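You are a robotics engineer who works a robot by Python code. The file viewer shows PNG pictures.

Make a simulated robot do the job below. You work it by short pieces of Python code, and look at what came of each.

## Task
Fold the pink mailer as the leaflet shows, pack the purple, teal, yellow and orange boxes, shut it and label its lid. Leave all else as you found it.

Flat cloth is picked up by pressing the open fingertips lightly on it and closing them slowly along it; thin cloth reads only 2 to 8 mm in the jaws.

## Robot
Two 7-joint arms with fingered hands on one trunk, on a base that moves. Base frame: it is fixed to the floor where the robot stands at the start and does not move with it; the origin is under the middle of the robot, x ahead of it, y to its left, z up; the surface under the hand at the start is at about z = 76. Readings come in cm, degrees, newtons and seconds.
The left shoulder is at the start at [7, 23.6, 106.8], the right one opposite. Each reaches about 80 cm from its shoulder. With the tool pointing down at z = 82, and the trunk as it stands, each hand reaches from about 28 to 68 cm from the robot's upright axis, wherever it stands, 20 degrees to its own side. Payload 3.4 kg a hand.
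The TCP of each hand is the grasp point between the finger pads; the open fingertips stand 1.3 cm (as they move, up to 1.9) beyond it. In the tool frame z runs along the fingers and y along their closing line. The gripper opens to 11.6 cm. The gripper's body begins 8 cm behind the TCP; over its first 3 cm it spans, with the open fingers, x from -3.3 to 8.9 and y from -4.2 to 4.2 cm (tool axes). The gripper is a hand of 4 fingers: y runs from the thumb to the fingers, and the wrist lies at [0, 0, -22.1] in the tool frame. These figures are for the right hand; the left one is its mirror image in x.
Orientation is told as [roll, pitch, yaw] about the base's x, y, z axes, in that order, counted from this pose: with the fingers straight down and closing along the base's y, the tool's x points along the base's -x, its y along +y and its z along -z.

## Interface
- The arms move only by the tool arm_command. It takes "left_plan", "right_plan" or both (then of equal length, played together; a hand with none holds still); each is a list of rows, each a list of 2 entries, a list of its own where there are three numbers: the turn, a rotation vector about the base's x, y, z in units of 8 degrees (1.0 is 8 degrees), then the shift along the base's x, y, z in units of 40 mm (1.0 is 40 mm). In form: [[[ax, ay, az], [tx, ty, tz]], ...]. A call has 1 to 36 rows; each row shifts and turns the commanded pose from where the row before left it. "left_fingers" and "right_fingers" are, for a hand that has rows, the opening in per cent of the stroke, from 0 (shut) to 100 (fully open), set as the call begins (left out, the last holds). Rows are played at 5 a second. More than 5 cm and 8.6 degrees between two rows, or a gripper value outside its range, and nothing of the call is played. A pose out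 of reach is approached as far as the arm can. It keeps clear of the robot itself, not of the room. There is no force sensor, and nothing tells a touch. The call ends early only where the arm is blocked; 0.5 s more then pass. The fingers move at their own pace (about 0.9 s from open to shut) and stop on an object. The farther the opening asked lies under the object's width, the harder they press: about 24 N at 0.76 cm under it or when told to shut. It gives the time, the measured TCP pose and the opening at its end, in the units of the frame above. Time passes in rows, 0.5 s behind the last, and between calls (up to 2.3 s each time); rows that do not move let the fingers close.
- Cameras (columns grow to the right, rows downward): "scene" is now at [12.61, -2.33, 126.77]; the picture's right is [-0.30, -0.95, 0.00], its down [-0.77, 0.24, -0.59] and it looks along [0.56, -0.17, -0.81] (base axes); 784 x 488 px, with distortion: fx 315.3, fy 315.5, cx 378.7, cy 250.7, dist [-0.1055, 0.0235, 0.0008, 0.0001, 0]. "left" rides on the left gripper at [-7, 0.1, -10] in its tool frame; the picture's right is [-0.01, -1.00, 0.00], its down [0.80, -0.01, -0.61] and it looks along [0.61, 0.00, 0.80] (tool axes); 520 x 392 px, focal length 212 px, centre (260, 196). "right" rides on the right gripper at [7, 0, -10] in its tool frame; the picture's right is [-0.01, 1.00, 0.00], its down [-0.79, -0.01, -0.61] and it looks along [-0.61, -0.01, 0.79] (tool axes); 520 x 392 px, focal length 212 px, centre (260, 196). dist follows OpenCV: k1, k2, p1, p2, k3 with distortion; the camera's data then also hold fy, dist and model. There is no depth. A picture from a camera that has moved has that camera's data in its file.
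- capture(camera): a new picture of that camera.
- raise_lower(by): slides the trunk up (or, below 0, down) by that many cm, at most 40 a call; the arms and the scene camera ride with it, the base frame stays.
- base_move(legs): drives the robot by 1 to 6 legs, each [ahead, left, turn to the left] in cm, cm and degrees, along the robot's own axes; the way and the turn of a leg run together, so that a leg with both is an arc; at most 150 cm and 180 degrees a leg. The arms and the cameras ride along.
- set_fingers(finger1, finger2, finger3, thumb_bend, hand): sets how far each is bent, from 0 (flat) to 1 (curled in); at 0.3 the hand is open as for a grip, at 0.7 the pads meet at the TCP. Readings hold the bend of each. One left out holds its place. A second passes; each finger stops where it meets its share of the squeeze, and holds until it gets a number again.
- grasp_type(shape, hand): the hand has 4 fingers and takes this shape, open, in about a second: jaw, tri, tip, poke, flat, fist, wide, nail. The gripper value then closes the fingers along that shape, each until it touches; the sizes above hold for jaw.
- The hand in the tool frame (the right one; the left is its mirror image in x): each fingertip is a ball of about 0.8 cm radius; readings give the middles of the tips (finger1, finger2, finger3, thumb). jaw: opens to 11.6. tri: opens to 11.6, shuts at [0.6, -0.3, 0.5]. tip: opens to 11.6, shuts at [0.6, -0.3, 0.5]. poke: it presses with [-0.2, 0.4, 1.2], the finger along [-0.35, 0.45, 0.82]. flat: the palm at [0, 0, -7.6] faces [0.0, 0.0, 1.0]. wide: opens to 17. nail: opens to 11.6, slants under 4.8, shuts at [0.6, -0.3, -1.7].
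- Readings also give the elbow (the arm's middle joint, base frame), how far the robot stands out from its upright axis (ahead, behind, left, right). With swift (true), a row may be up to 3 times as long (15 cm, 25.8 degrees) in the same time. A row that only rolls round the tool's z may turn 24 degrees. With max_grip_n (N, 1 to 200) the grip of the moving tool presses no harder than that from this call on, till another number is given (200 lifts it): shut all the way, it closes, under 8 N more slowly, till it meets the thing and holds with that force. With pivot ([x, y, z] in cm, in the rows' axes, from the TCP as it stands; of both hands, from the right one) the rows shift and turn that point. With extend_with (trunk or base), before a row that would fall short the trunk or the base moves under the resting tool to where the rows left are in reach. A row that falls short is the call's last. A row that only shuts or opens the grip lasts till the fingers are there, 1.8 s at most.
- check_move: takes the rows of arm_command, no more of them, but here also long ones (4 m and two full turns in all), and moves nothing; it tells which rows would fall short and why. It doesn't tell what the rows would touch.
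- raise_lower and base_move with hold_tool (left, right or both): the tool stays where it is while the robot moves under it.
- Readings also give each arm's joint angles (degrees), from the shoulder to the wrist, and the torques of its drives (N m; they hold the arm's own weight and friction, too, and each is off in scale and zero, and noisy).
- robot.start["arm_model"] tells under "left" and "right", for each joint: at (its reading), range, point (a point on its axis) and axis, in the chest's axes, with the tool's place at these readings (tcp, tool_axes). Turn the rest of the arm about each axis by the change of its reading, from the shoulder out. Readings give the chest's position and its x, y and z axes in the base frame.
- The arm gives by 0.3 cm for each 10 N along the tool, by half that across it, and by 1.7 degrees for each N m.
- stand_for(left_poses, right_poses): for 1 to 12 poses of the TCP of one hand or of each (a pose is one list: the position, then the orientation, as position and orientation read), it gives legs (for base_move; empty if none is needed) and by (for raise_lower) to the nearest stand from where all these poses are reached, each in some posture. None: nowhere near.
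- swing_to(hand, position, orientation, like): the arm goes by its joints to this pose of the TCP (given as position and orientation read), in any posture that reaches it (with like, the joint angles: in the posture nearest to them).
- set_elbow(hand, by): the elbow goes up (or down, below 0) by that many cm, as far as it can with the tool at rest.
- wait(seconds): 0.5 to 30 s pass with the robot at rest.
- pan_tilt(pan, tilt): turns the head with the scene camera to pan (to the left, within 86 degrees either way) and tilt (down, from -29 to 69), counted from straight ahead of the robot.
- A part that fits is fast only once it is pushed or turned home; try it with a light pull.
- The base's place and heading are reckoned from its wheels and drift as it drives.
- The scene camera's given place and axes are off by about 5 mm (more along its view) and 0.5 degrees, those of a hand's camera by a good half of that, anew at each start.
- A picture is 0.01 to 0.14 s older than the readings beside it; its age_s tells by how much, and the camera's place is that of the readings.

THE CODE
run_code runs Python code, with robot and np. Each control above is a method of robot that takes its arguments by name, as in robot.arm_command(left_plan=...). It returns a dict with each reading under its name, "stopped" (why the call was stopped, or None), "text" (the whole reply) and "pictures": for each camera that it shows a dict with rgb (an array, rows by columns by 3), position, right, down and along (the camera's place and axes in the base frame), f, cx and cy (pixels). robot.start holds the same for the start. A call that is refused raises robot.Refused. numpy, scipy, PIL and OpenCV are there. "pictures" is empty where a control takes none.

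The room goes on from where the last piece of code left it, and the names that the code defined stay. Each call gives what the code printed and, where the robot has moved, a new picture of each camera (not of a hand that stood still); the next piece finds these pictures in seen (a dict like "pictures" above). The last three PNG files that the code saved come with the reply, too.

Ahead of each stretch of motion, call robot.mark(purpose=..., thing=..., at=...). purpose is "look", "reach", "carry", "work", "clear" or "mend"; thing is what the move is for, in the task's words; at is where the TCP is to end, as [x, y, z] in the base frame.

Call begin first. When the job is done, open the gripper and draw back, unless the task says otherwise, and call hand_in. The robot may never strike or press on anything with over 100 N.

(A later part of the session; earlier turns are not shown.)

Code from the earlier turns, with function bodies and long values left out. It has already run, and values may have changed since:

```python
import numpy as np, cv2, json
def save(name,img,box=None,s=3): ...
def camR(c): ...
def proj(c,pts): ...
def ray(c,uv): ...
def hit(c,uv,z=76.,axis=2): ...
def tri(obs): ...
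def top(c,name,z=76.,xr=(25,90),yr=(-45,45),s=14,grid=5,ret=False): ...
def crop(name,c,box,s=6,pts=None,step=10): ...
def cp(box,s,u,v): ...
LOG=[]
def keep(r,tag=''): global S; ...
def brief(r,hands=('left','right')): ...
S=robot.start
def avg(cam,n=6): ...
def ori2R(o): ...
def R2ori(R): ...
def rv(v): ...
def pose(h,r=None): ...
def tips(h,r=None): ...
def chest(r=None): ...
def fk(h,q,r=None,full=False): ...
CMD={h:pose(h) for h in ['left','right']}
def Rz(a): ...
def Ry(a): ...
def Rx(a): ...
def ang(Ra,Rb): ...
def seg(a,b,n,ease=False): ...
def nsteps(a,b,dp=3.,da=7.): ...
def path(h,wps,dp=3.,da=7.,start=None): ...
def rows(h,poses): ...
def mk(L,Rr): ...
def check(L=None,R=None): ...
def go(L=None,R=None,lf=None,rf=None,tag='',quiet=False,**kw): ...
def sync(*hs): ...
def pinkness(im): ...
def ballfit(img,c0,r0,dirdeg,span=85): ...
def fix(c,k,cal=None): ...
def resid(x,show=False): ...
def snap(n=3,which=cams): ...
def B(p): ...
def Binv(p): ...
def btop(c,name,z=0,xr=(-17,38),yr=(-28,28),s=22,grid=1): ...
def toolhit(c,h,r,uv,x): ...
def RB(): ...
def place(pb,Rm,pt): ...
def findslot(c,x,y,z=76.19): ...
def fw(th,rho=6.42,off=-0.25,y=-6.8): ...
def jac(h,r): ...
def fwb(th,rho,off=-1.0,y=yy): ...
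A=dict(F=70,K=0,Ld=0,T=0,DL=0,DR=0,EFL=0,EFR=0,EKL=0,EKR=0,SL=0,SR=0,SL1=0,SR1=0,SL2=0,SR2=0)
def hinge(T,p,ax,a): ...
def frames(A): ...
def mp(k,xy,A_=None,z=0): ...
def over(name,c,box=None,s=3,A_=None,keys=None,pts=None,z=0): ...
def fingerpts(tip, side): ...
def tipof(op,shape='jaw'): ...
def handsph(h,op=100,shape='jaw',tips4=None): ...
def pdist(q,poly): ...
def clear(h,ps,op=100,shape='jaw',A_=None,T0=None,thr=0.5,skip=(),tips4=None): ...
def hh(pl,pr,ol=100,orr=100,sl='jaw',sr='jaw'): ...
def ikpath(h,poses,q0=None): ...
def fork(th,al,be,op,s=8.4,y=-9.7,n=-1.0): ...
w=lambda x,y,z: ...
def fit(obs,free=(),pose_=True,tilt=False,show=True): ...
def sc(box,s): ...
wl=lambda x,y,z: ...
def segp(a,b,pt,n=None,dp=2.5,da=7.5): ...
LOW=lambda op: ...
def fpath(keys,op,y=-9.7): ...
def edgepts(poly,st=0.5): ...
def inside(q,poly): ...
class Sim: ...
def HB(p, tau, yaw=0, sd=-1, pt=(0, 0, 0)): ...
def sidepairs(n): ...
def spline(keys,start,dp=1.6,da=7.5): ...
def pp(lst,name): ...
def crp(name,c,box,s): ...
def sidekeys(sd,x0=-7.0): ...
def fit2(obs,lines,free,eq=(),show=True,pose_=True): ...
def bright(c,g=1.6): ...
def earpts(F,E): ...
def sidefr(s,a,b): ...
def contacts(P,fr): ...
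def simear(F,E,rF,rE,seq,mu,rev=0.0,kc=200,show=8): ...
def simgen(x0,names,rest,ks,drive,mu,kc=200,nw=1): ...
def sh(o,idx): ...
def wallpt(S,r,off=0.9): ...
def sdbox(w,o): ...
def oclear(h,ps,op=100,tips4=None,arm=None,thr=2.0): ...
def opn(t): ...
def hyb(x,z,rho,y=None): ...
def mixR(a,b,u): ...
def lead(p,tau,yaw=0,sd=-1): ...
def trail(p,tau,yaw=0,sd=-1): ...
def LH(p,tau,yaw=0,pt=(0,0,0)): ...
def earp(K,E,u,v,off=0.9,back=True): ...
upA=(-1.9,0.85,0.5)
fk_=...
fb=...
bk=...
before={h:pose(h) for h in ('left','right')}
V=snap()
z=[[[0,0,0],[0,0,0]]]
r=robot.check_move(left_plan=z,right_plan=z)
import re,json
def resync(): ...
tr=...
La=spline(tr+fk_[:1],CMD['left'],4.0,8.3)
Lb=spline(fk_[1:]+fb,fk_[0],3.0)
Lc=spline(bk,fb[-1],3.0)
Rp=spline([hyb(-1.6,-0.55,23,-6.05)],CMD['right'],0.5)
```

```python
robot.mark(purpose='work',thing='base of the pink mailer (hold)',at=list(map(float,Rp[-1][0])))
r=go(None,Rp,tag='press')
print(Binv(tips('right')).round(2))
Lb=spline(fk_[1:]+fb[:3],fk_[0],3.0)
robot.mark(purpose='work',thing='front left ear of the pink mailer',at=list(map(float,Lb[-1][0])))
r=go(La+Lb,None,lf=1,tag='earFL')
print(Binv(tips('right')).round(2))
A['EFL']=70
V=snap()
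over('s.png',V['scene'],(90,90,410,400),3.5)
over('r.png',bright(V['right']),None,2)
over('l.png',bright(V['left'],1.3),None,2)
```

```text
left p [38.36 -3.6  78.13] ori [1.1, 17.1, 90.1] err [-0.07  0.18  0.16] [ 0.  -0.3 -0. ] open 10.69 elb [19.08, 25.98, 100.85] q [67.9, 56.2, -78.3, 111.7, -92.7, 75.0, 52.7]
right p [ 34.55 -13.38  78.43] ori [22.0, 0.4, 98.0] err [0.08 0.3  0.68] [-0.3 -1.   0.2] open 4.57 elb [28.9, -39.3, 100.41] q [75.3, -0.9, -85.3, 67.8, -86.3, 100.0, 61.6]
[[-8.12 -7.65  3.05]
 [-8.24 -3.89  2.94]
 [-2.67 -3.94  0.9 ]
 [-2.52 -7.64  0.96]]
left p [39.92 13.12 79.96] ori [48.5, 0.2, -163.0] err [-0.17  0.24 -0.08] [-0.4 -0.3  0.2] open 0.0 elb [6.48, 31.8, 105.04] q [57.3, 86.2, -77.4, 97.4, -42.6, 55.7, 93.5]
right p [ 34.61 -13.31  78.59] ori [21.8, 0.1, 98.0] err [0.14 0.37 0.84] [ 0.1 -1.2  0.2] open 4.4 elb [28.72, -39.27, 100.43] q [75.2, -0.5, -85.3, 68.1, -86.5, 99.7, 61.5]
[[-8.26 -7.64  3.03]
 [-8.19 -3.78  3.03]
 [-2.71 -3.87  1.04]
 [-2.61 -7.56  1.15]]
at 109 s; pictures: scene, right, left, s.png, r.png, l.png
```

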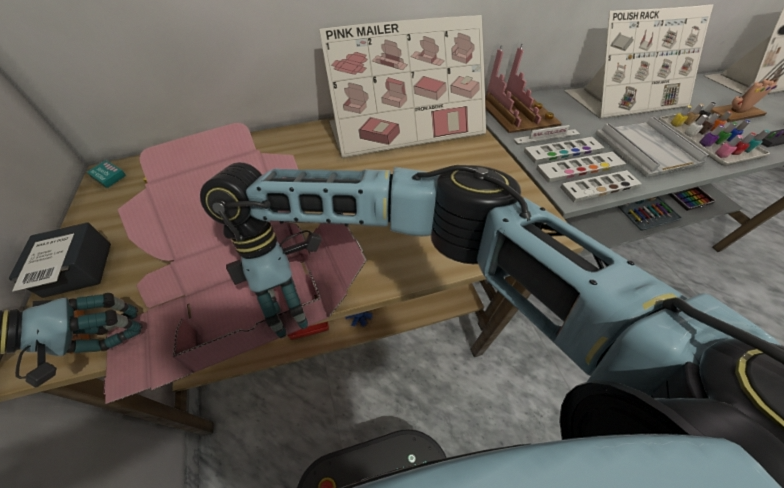

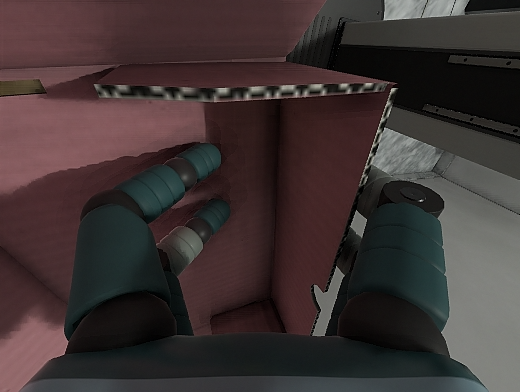

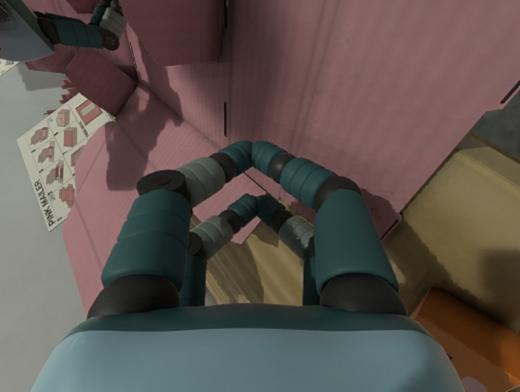

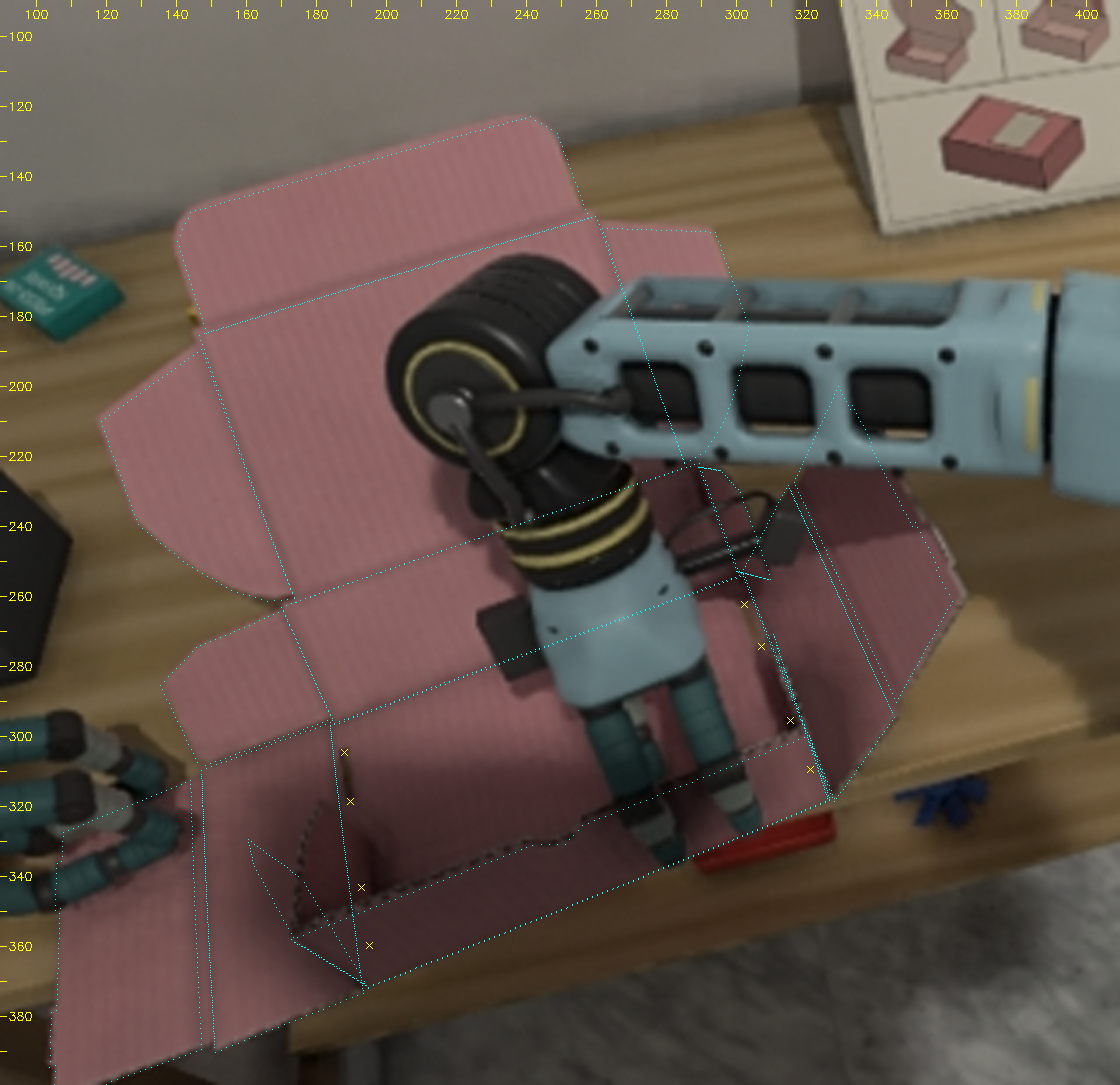

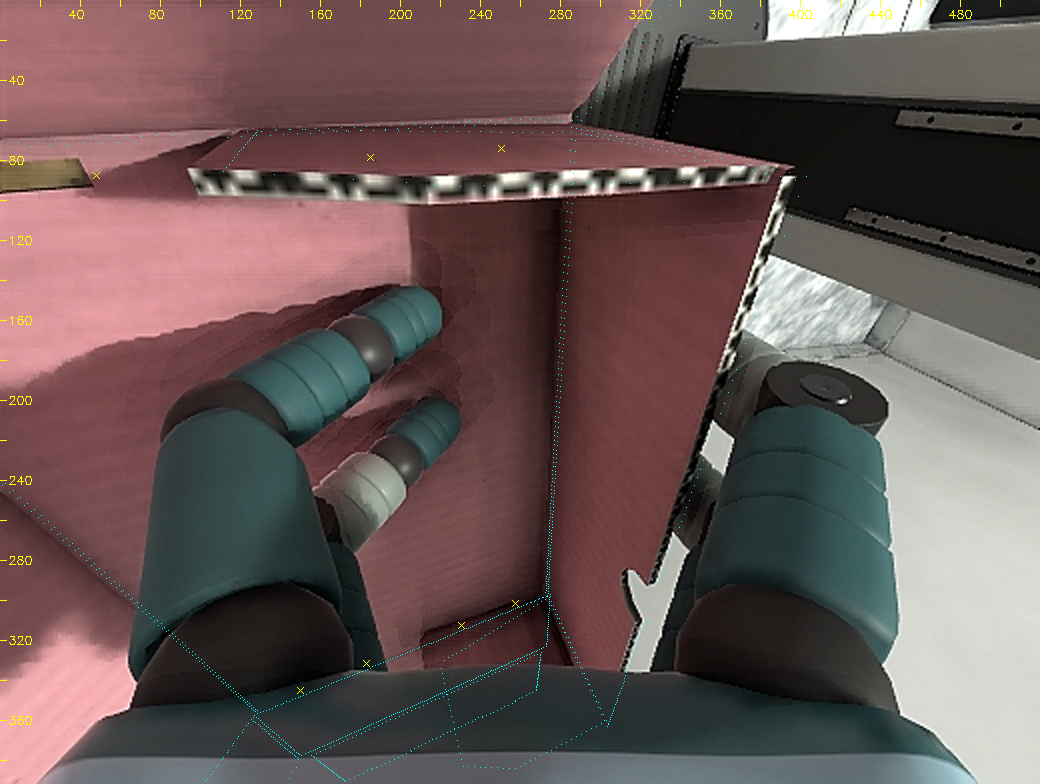

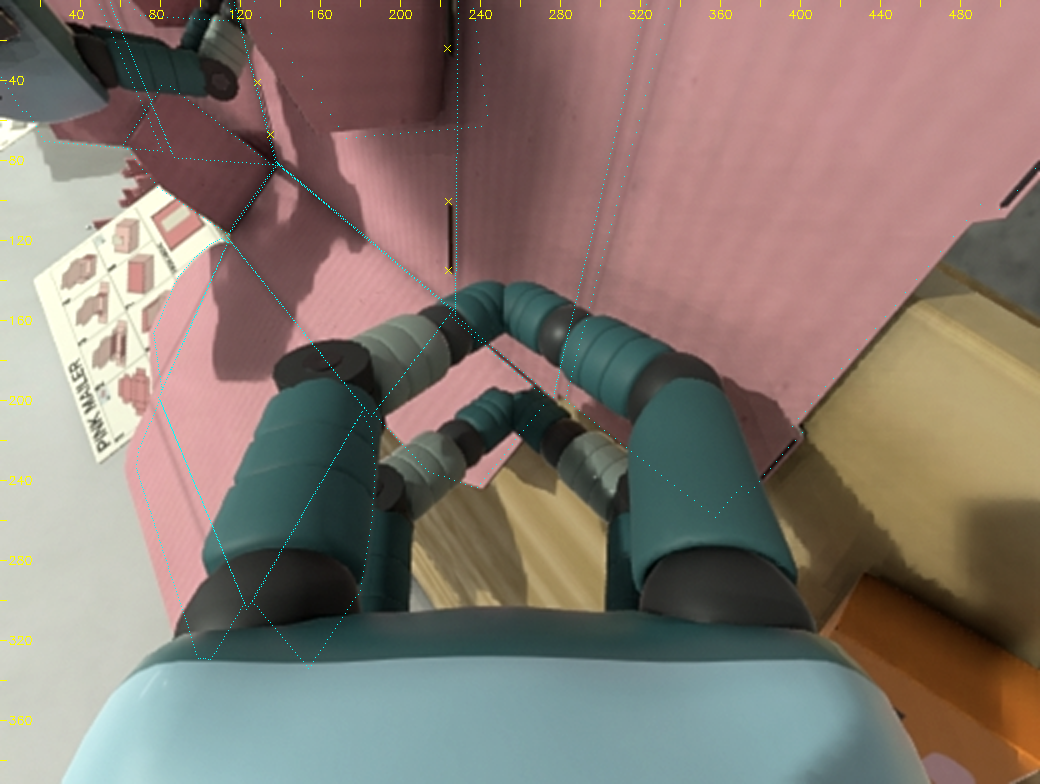

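```python
c=V['scene']; cl=V['left']; cr=V['right']
A['EFL']=100
fit2([(c,(182,318),'EFL',(-12.8,18.7)),(cl,(166,66),'EFL',(-12.8,18.7,-.19)),(cl,(220,59),'EFL',(-8.15,18.55,-.19)),(cr,(211.5,317),'EFL',(-8.15,18.55)),(c,(173.5,356.5),'F',(-14.4,11.55))],[],('F','EFL'),pose_=False)
Lb2=spline(fb[3:],CMD['left'],3.0); Lc=spline(bk,fb[-1],2.6)
robot.mark(purpose='work',thing='back left ear of the pink mailer',at=list(map(float,Lc[-1][0])))
r=go(Lb2+Lc,None,tag='earKL')
print(Binv(tips('right')).round(2)); print(Binv(tips('left')).round(2))
A['EKL']=116; A['K']=44
V=snap()
over('s.png',V['scene'],(90,90,410,400),3.5)
over('l.png',bright(V['left'],1.3),None,2)
```

```text
pose [38.78 -6.98  7.8 ] {'F': 93.7, 'EFL': 96.3} res [1.9 6.1 4.4 1.6 1.1] []
left p [44.4   5.66 82.14] ori [36.1, -0.2, -151.9] err [-0.08  0.51  0.02] [-0.2  0.1  0.3] open 0.0 elb [11.5, 30.29, 104.61] q [71.8, 76.1, -82.0, 108.3, -75.7, 51.9, 141.8]
right p [ 34.63 -13.32  78.58] ori [21.8, 0.1, 97.9] err [0.16 0.36 0.83] [ 0.1 -1.2  0.1] open 4.39 elb [28.64, -39.31, 100.45] q [75.3, -0.5, -85.2, 68.2, -86.4, 99.7, 61.6]
[[-8.25 -7.64  3.02]
 [-8.17 -3.78  3.02]
 [-2.64 -3.79  1.09]
 [-2.6  -7.58  1.14]]
[[ 5.81 10.38  5.78]
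 [ 9.27 12.01  5.71]
 [ 8.97 12.61  5.22]
 [ 5.56 11.08  5.44]]
at 113 s; pictures: scene, left, s.png, l.png
```

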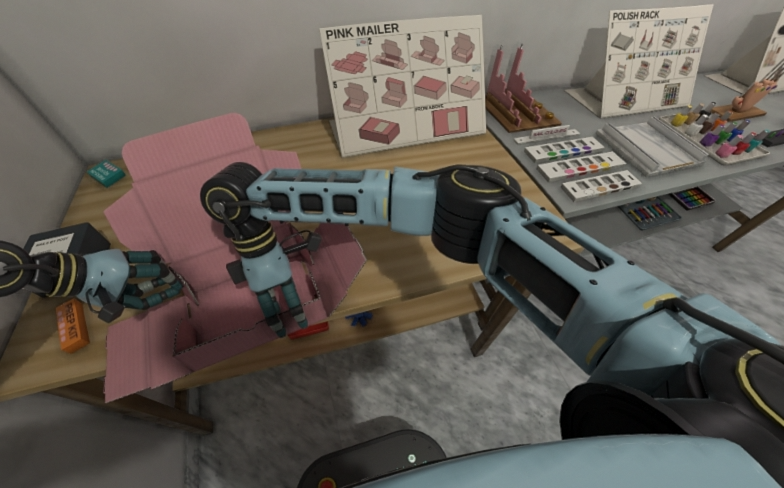

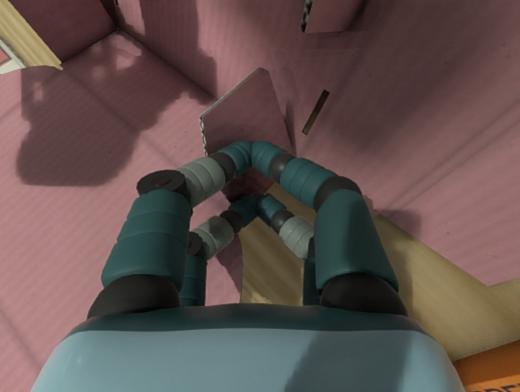

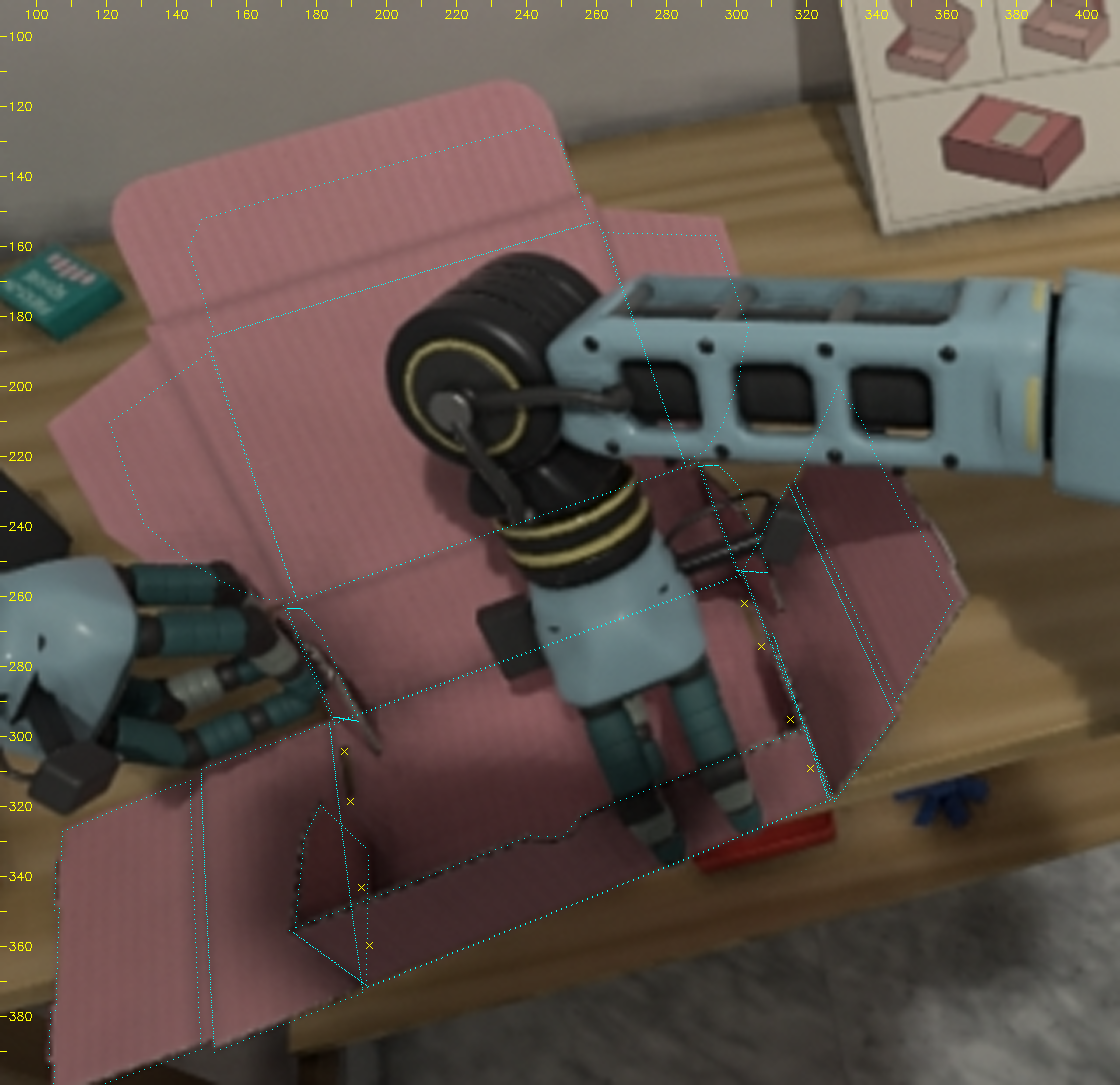

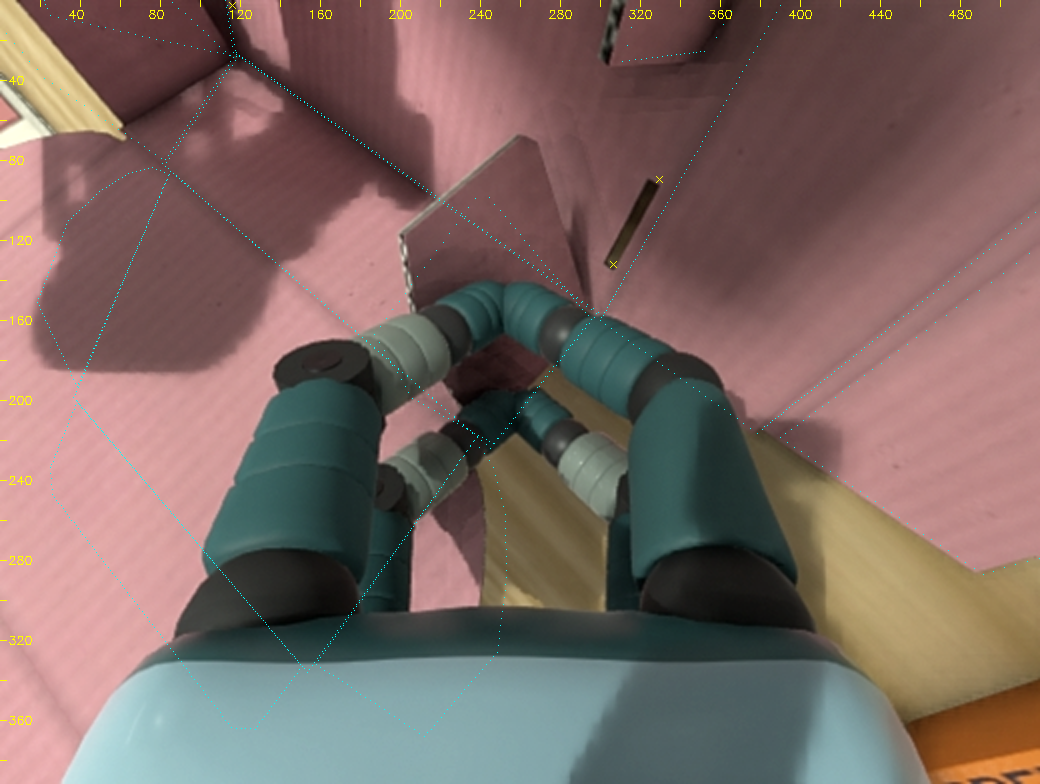

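```python
Lu=spline([LH((7.4,13.9,6.6),32,16),LH((7.0,15.6,8.6),27,12),LH((5.6,14.8,11.6),20,8)],CMD['left'],2.6)
robot.mark(purpose='reach',thing='back left ear of the pink mailer',at=list(map(float,Lu[-1][0])))
r=go(Lu,None,tag='up')
A['EKL']=56; A['K']=46
V=snap()
over('s.png',V['scene'],(90,90,410,400),3.5)
over('l.png',bright(V['left'],1.3),None,2)
```

```text
left p [42.33  8.32 87.8 ] ori [20.0, 0.0, -163.9] err [ 0.01 -0.12 -0.04] [0.  0.  0.3] open 0.0 elb [13.43, 29.68, 105.92] q [81.5, 72.4, -77.4, 106.4, -78.3, 79.7, 139.2]
right p [ 34.62 -13.32  78.58] ori [21.8, 0.1, 98.0] err [0.15 0.36 0.83] [ 0.1 -1.2  0.2] open 4.39 elb [28.63, -39.69, 100.37] q [75.3, -0.5, -85.2, 68.2, -86.4, 99.7, 61.6]
at 116 s; pictures: scene, left, s.png, l.png
```

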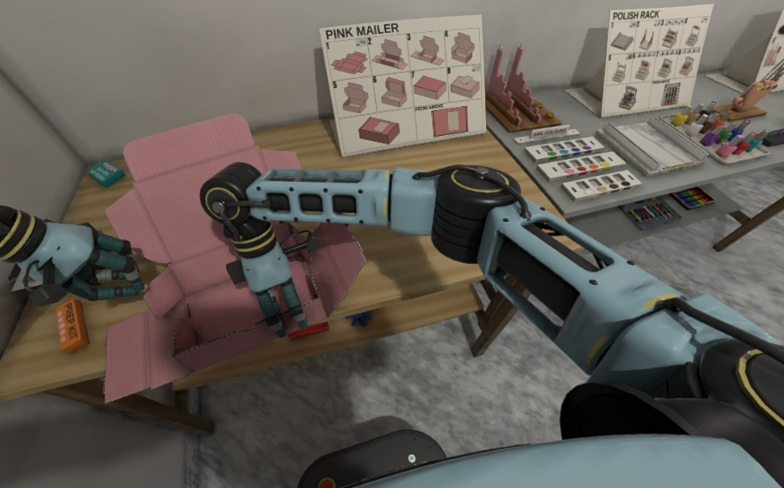

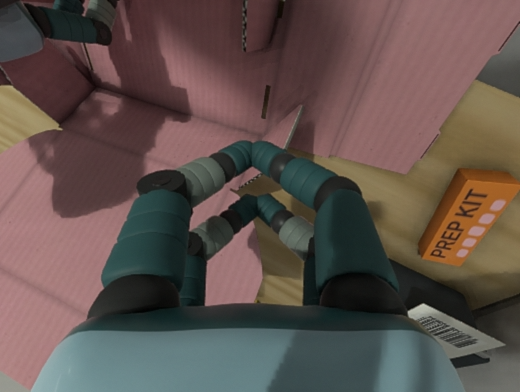

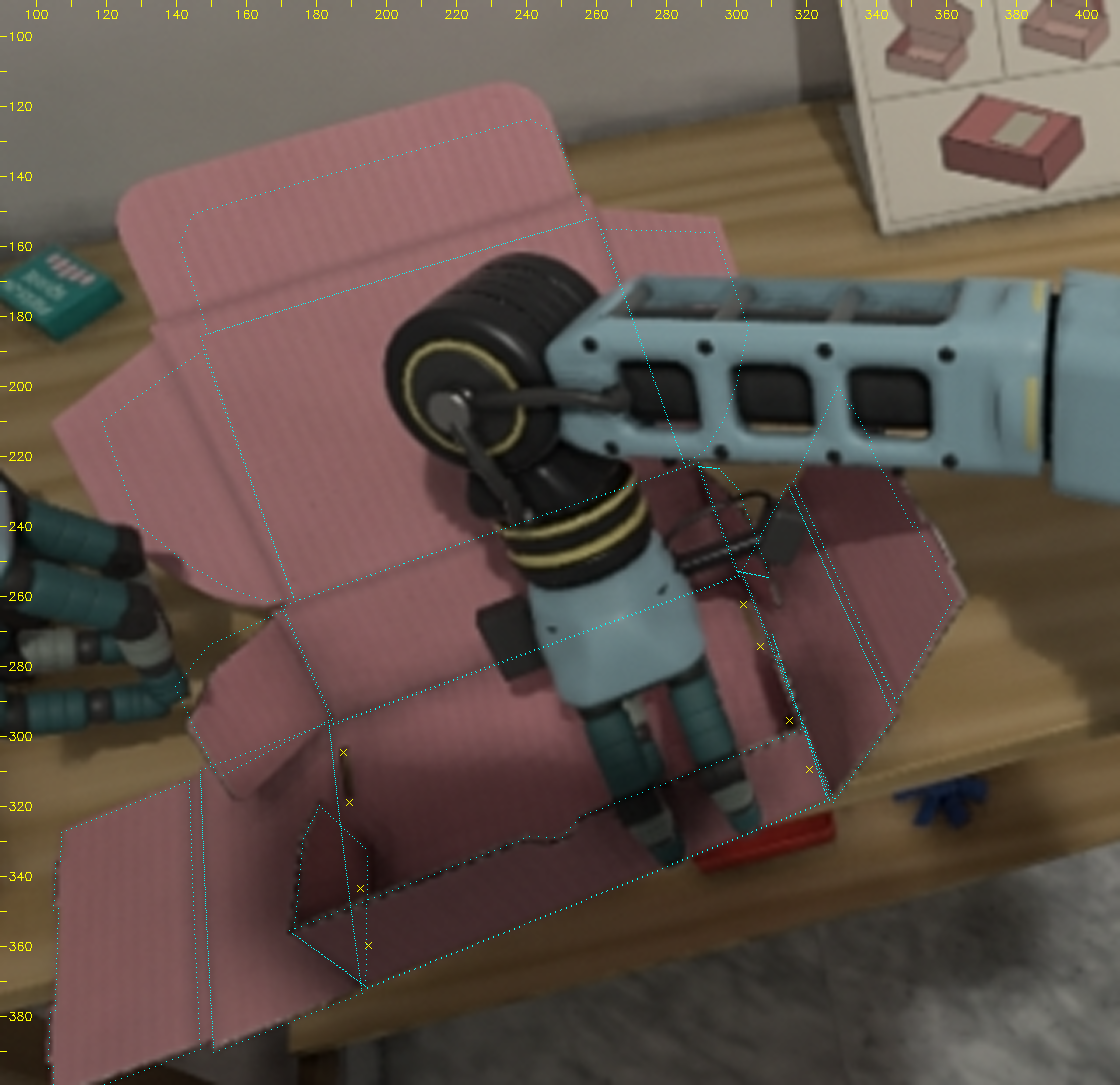

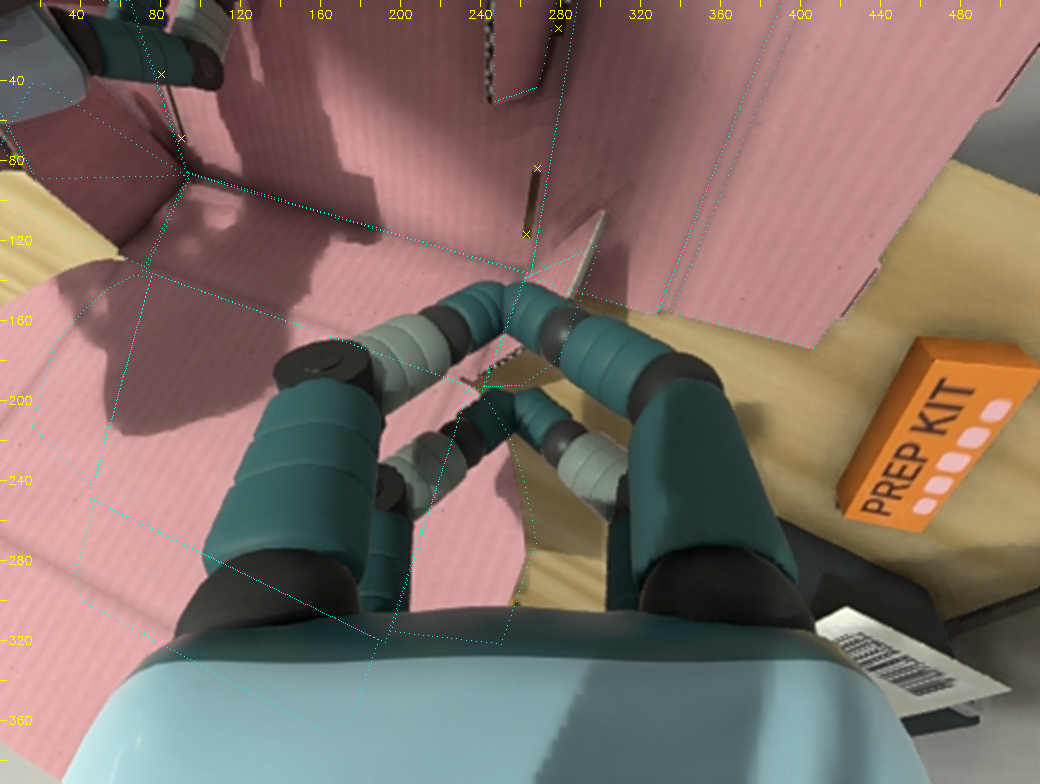

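```python
c=V['scene']; cl=V['left']
A['K']=60
obs=[(c,(143,296.5),'EKL',(12.8,18.7,-.1)),(c,(157.5,318),'EKL',(8.15,18.55,-.1)),(cl,(301.5,104.5),'EKL',(8.15,18.55,-.1)),(cl,(62,130),'K',(14.5,-11.2)),(cl,(231,190),'K',(14.4,11.55)),
(c,(104.5,211),'DL',(26.7,16.8)),(c,(295,152),'DR',(26.7,-16.8)),(c,(132.5,184),'Ld',(29.45,10.8)),(c,(257.5,146.5),'Ld',(29.45,-10.8)),
(cl,(265.5,101),'base',(4.05,11.2)),(cl,(407,174),'SL2',(7.15,26.1)),(c,(189.5,311.5),'base',(4.05,11.2)),(c,(107,327),'SL2',(7.15,26.1)),(c,(328,318),'SR',(-7.8,-11.78))]
fit2(obs,[],('K','Ld','EKL'))
over('l.png',bright(V['left'],1.3),None,2)
tipB=(1.9,0,0.5)
def earq(K,u,v): return earp(K,90,u,v,off=-0.09)
print(earq(A['K'],2.8,5.6),earq(91,2.8,5.6),earp(A['K'],A['EKL'],2.8,7.15,0))
```

```text
pose [38.88 -6.99  8.17] {'K': 60.1, 'Ld': -6.7, 'EKL': 59.5} res [0.6 0.1 0.9 1.7 7.8 0.3 0.5 0.5 0.7 0.4 0.7 1.1 0.7 0.4] []
[ 4.19079803 11.46        5.12861301] [ 2.00198617 11.46        2.61184007] [ 3.70277195 15.17501289  5.40919741]
at 116 s; pictures: l.png
```

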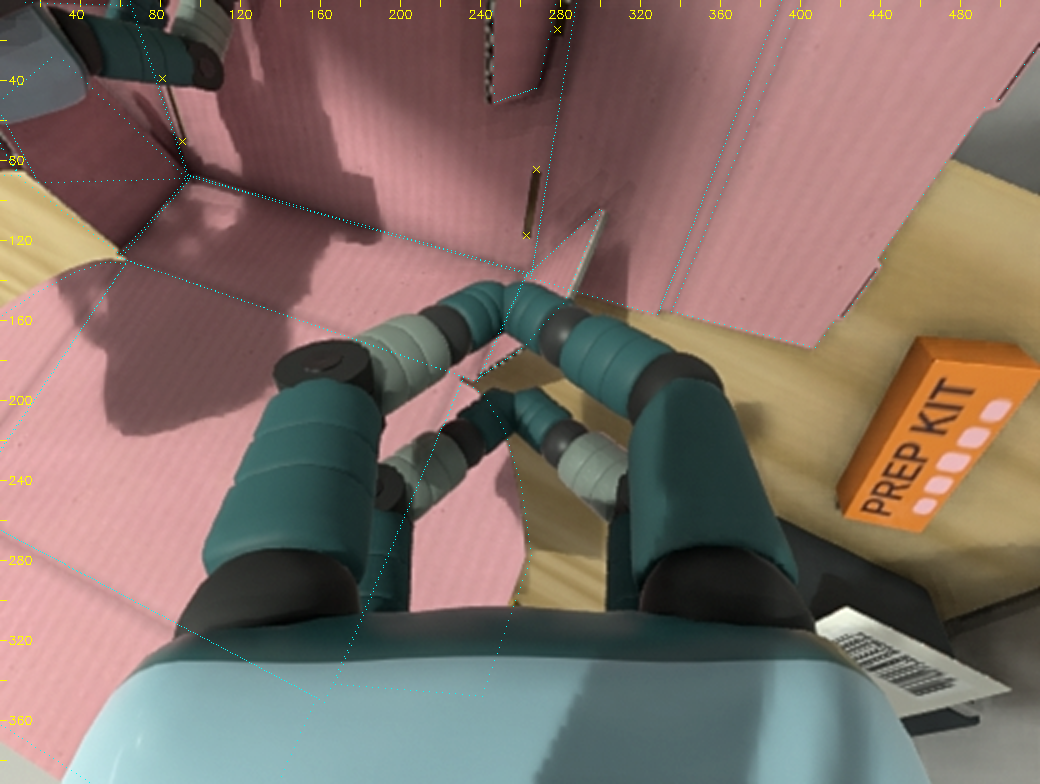

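```python
q0=earq(A['K'],2.8,5.6); q0[1]=11.64
pk=LH(q0,0,0,tipB)
Ld_=spline([LH((3.6,12.8,11.8),7,2),LH((2.5,11.8,9.0),0,0),pk],CMD['left'],1.6,5)
for ps in Ld_: print(Binv(ps[0]).round(1),clear('left',ps,88,thr=0.8),hh(ps,pose('right'),88,45))
robot.mark(purpose='reach',thing='back left ear of the pink mailer',at=list(map(float,pk[0])))
r=go(Ld_,None,lf=88,tag='toear')
print(Binv(tips('left')).round(2),S['left_bend'])
r=keep(robot.set_fingers(finger2=0.78,finger3=0.78,hand='left'),'pinchB')
print(Binv(tips('left')).round(2),S['left_bend'],S['left_fingertips'])
A['EKL']=90
V=snap()
over('s.png',V['scene'],(90,90,410,400),3.5)
over('l.png',bright(V['left'],1.3),None,2)
```

```text
[ 4.9 14.1 11.7]  f1tip-block 8.4
[ 4.3 13.5 11.7]  f1tip-block 7.6
[ 3.6 12.8 11.8]  f1tip-block 6.7
[ 3.  12.3 10.4]  f1tip-block 6.3
[ 2.5 11.8  9. ]  f1prox-block 5.7
[ 2.4 11.7  7.9]  f1prox-block 5.7
[ 2.4 11.7  6.8]  f1prox-block 5.8
[ 2.3 11.6  5.6]  f1prox-block 5.8
left p [39.39  4.92 81.89] ori [0.2, 0.2, -171.6] err [-0.1   0.06  0.02] [-0.2 -0.2  0.2] open 10.22 elb [18.49, 26.85, 104.94] q [81.7, 59.9, -86.0, 111.9, -95.1, 88.4, 150.4]
right p [ 34.62 -13.32  78.58] ori [21.8, 0.1, 98.0] err [0.15 0.36 0.83] [ 0.1 -1.2  0.2] open 4.39 elb [28.77, -39.5, 100.55] q [75.2, -0.6, -85.3, 68.1, -86.5, 99.6, 61.6]
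[[ 0.23  5.79  5.12]
 [ 4.08  5.8   5.19]
 [ 4.04 17.56  5.12]
 [ 0.22 17.71  5.1 ]] [0.35, 0.35, 0.35, 0.35]
[[ 0.22  5.83  5.11]
 [ 4.05 10.95  5.31]
 [ 4.06 12.67  5.3 ]
 [ 0.2  17.75  5.07]] [0.35, 0.7, 0.69, 0.35] [[-1.99, 5.92, 0.54], [1.86, 0.82, 0.33], [1.88, -0.9, 0.33], [-1.96, -6.0, 0.52]]
at 119 s; pictures: scene, left, s.png, l.png
```

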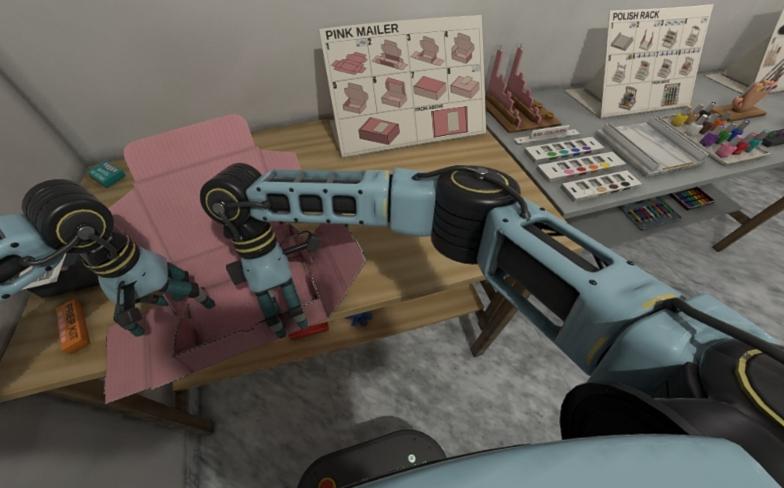

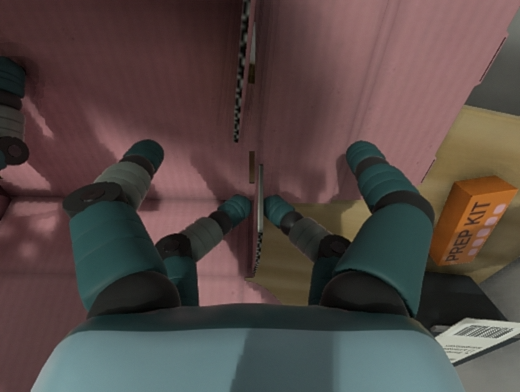

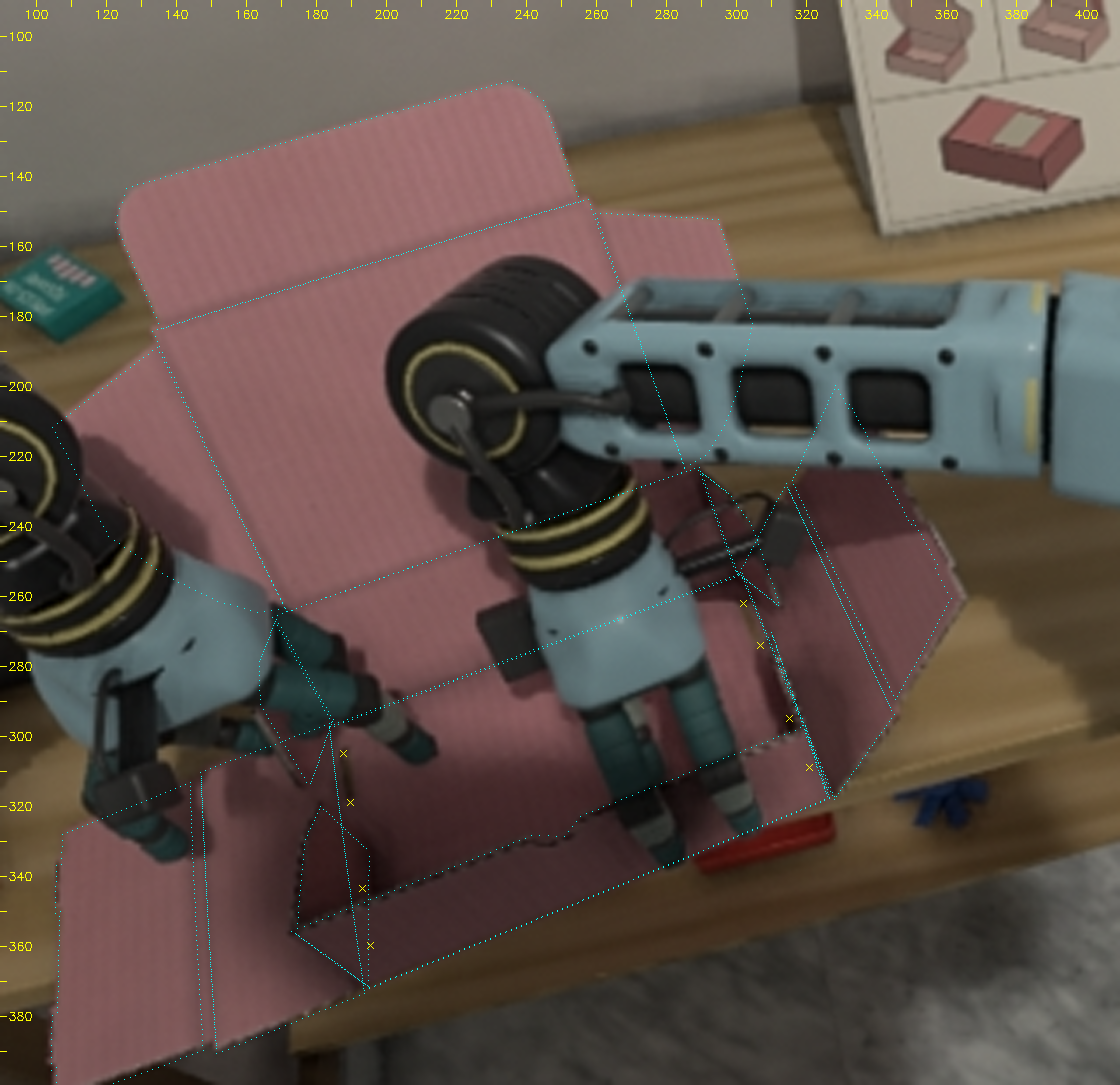

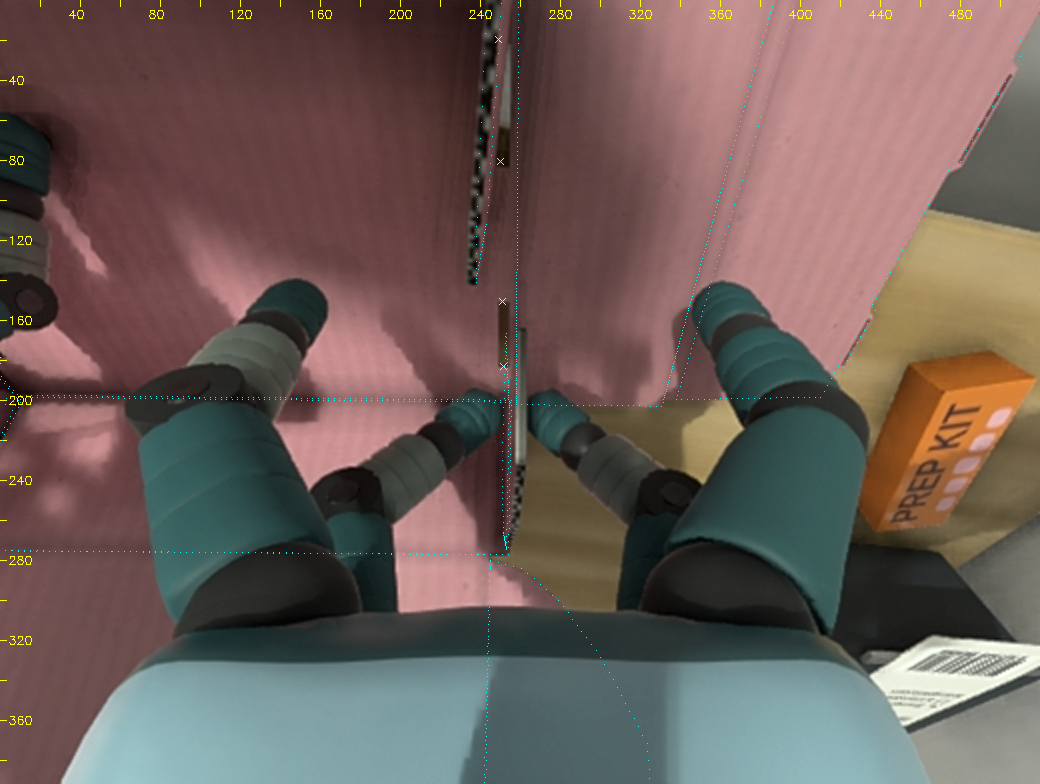

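```python
b0=Binv(tips('left'))[1:3].mean(0); off=Binv(CMD['left'][0])-b0
d=b0[[0,2]]-[7.65,-0.09]; r0=np.hypot(*d); a0=np.degrees(np.arctan2(d[1],-d[0]))
Lk=[]
for i,da in enumerate(np.linspace(0,33,8)[1:]):
    a=np.radians(a0-da); Lk.append((B(np.array([7.65-r0*np.cos(a),b0[1]-0.1*(i+1)/7,-0.09+r0*np.sin(a)])+off),CMD['left'][1]))
robot.mark(purpose='work',thing='back wall of the pink mailer',at=list(map(float,Lk[-1][0])))
r=go(Lk,None,tag='carryK')
print(Binv(tips('left')).round(2),S['left_bend'])
A['K']=90; A['EKR']=87
V=snap()
over('s.png',V['scene'],(60,60,410,400),3)
over('l.png',bright(V['left'],1.3),None,2)
over('r.png',bright(V['right'],1.5),None,2)
```

```text
left p [37.07  4.47 79.08] ori [0.2, 0.3, -171.6] err [-0.1   0.05  0.04] [-0.2 -0.3  0.2] open 10.28 elb [17.49, 27.35, 104.23] q [78.4, 62.2, -87.7, 117.0, -98.6, 85.1, 153.5]
right p [ 34.62 -13.32  78.57] ori [21.8, 0.1, 98.0] err [0.15 0.36 0.82] [ 0.1 -1.2  0.2] open 4.41 elb [28.77, -39.5, 100.55] q [75.2, -0.6, -85.3, 68.2, -86.5, 99.6, 61.6]
[[-2.12  5.67  2.31]
 [ 1.71 11.06  2.67]
 [ 1.77 12.44  2.63]
 [-2.14 17.59  2.29]] [0.35, 0.72, 0.71, 0.35]
at 121 s; pictures: scene, left, s.png, l.png, r.png
```

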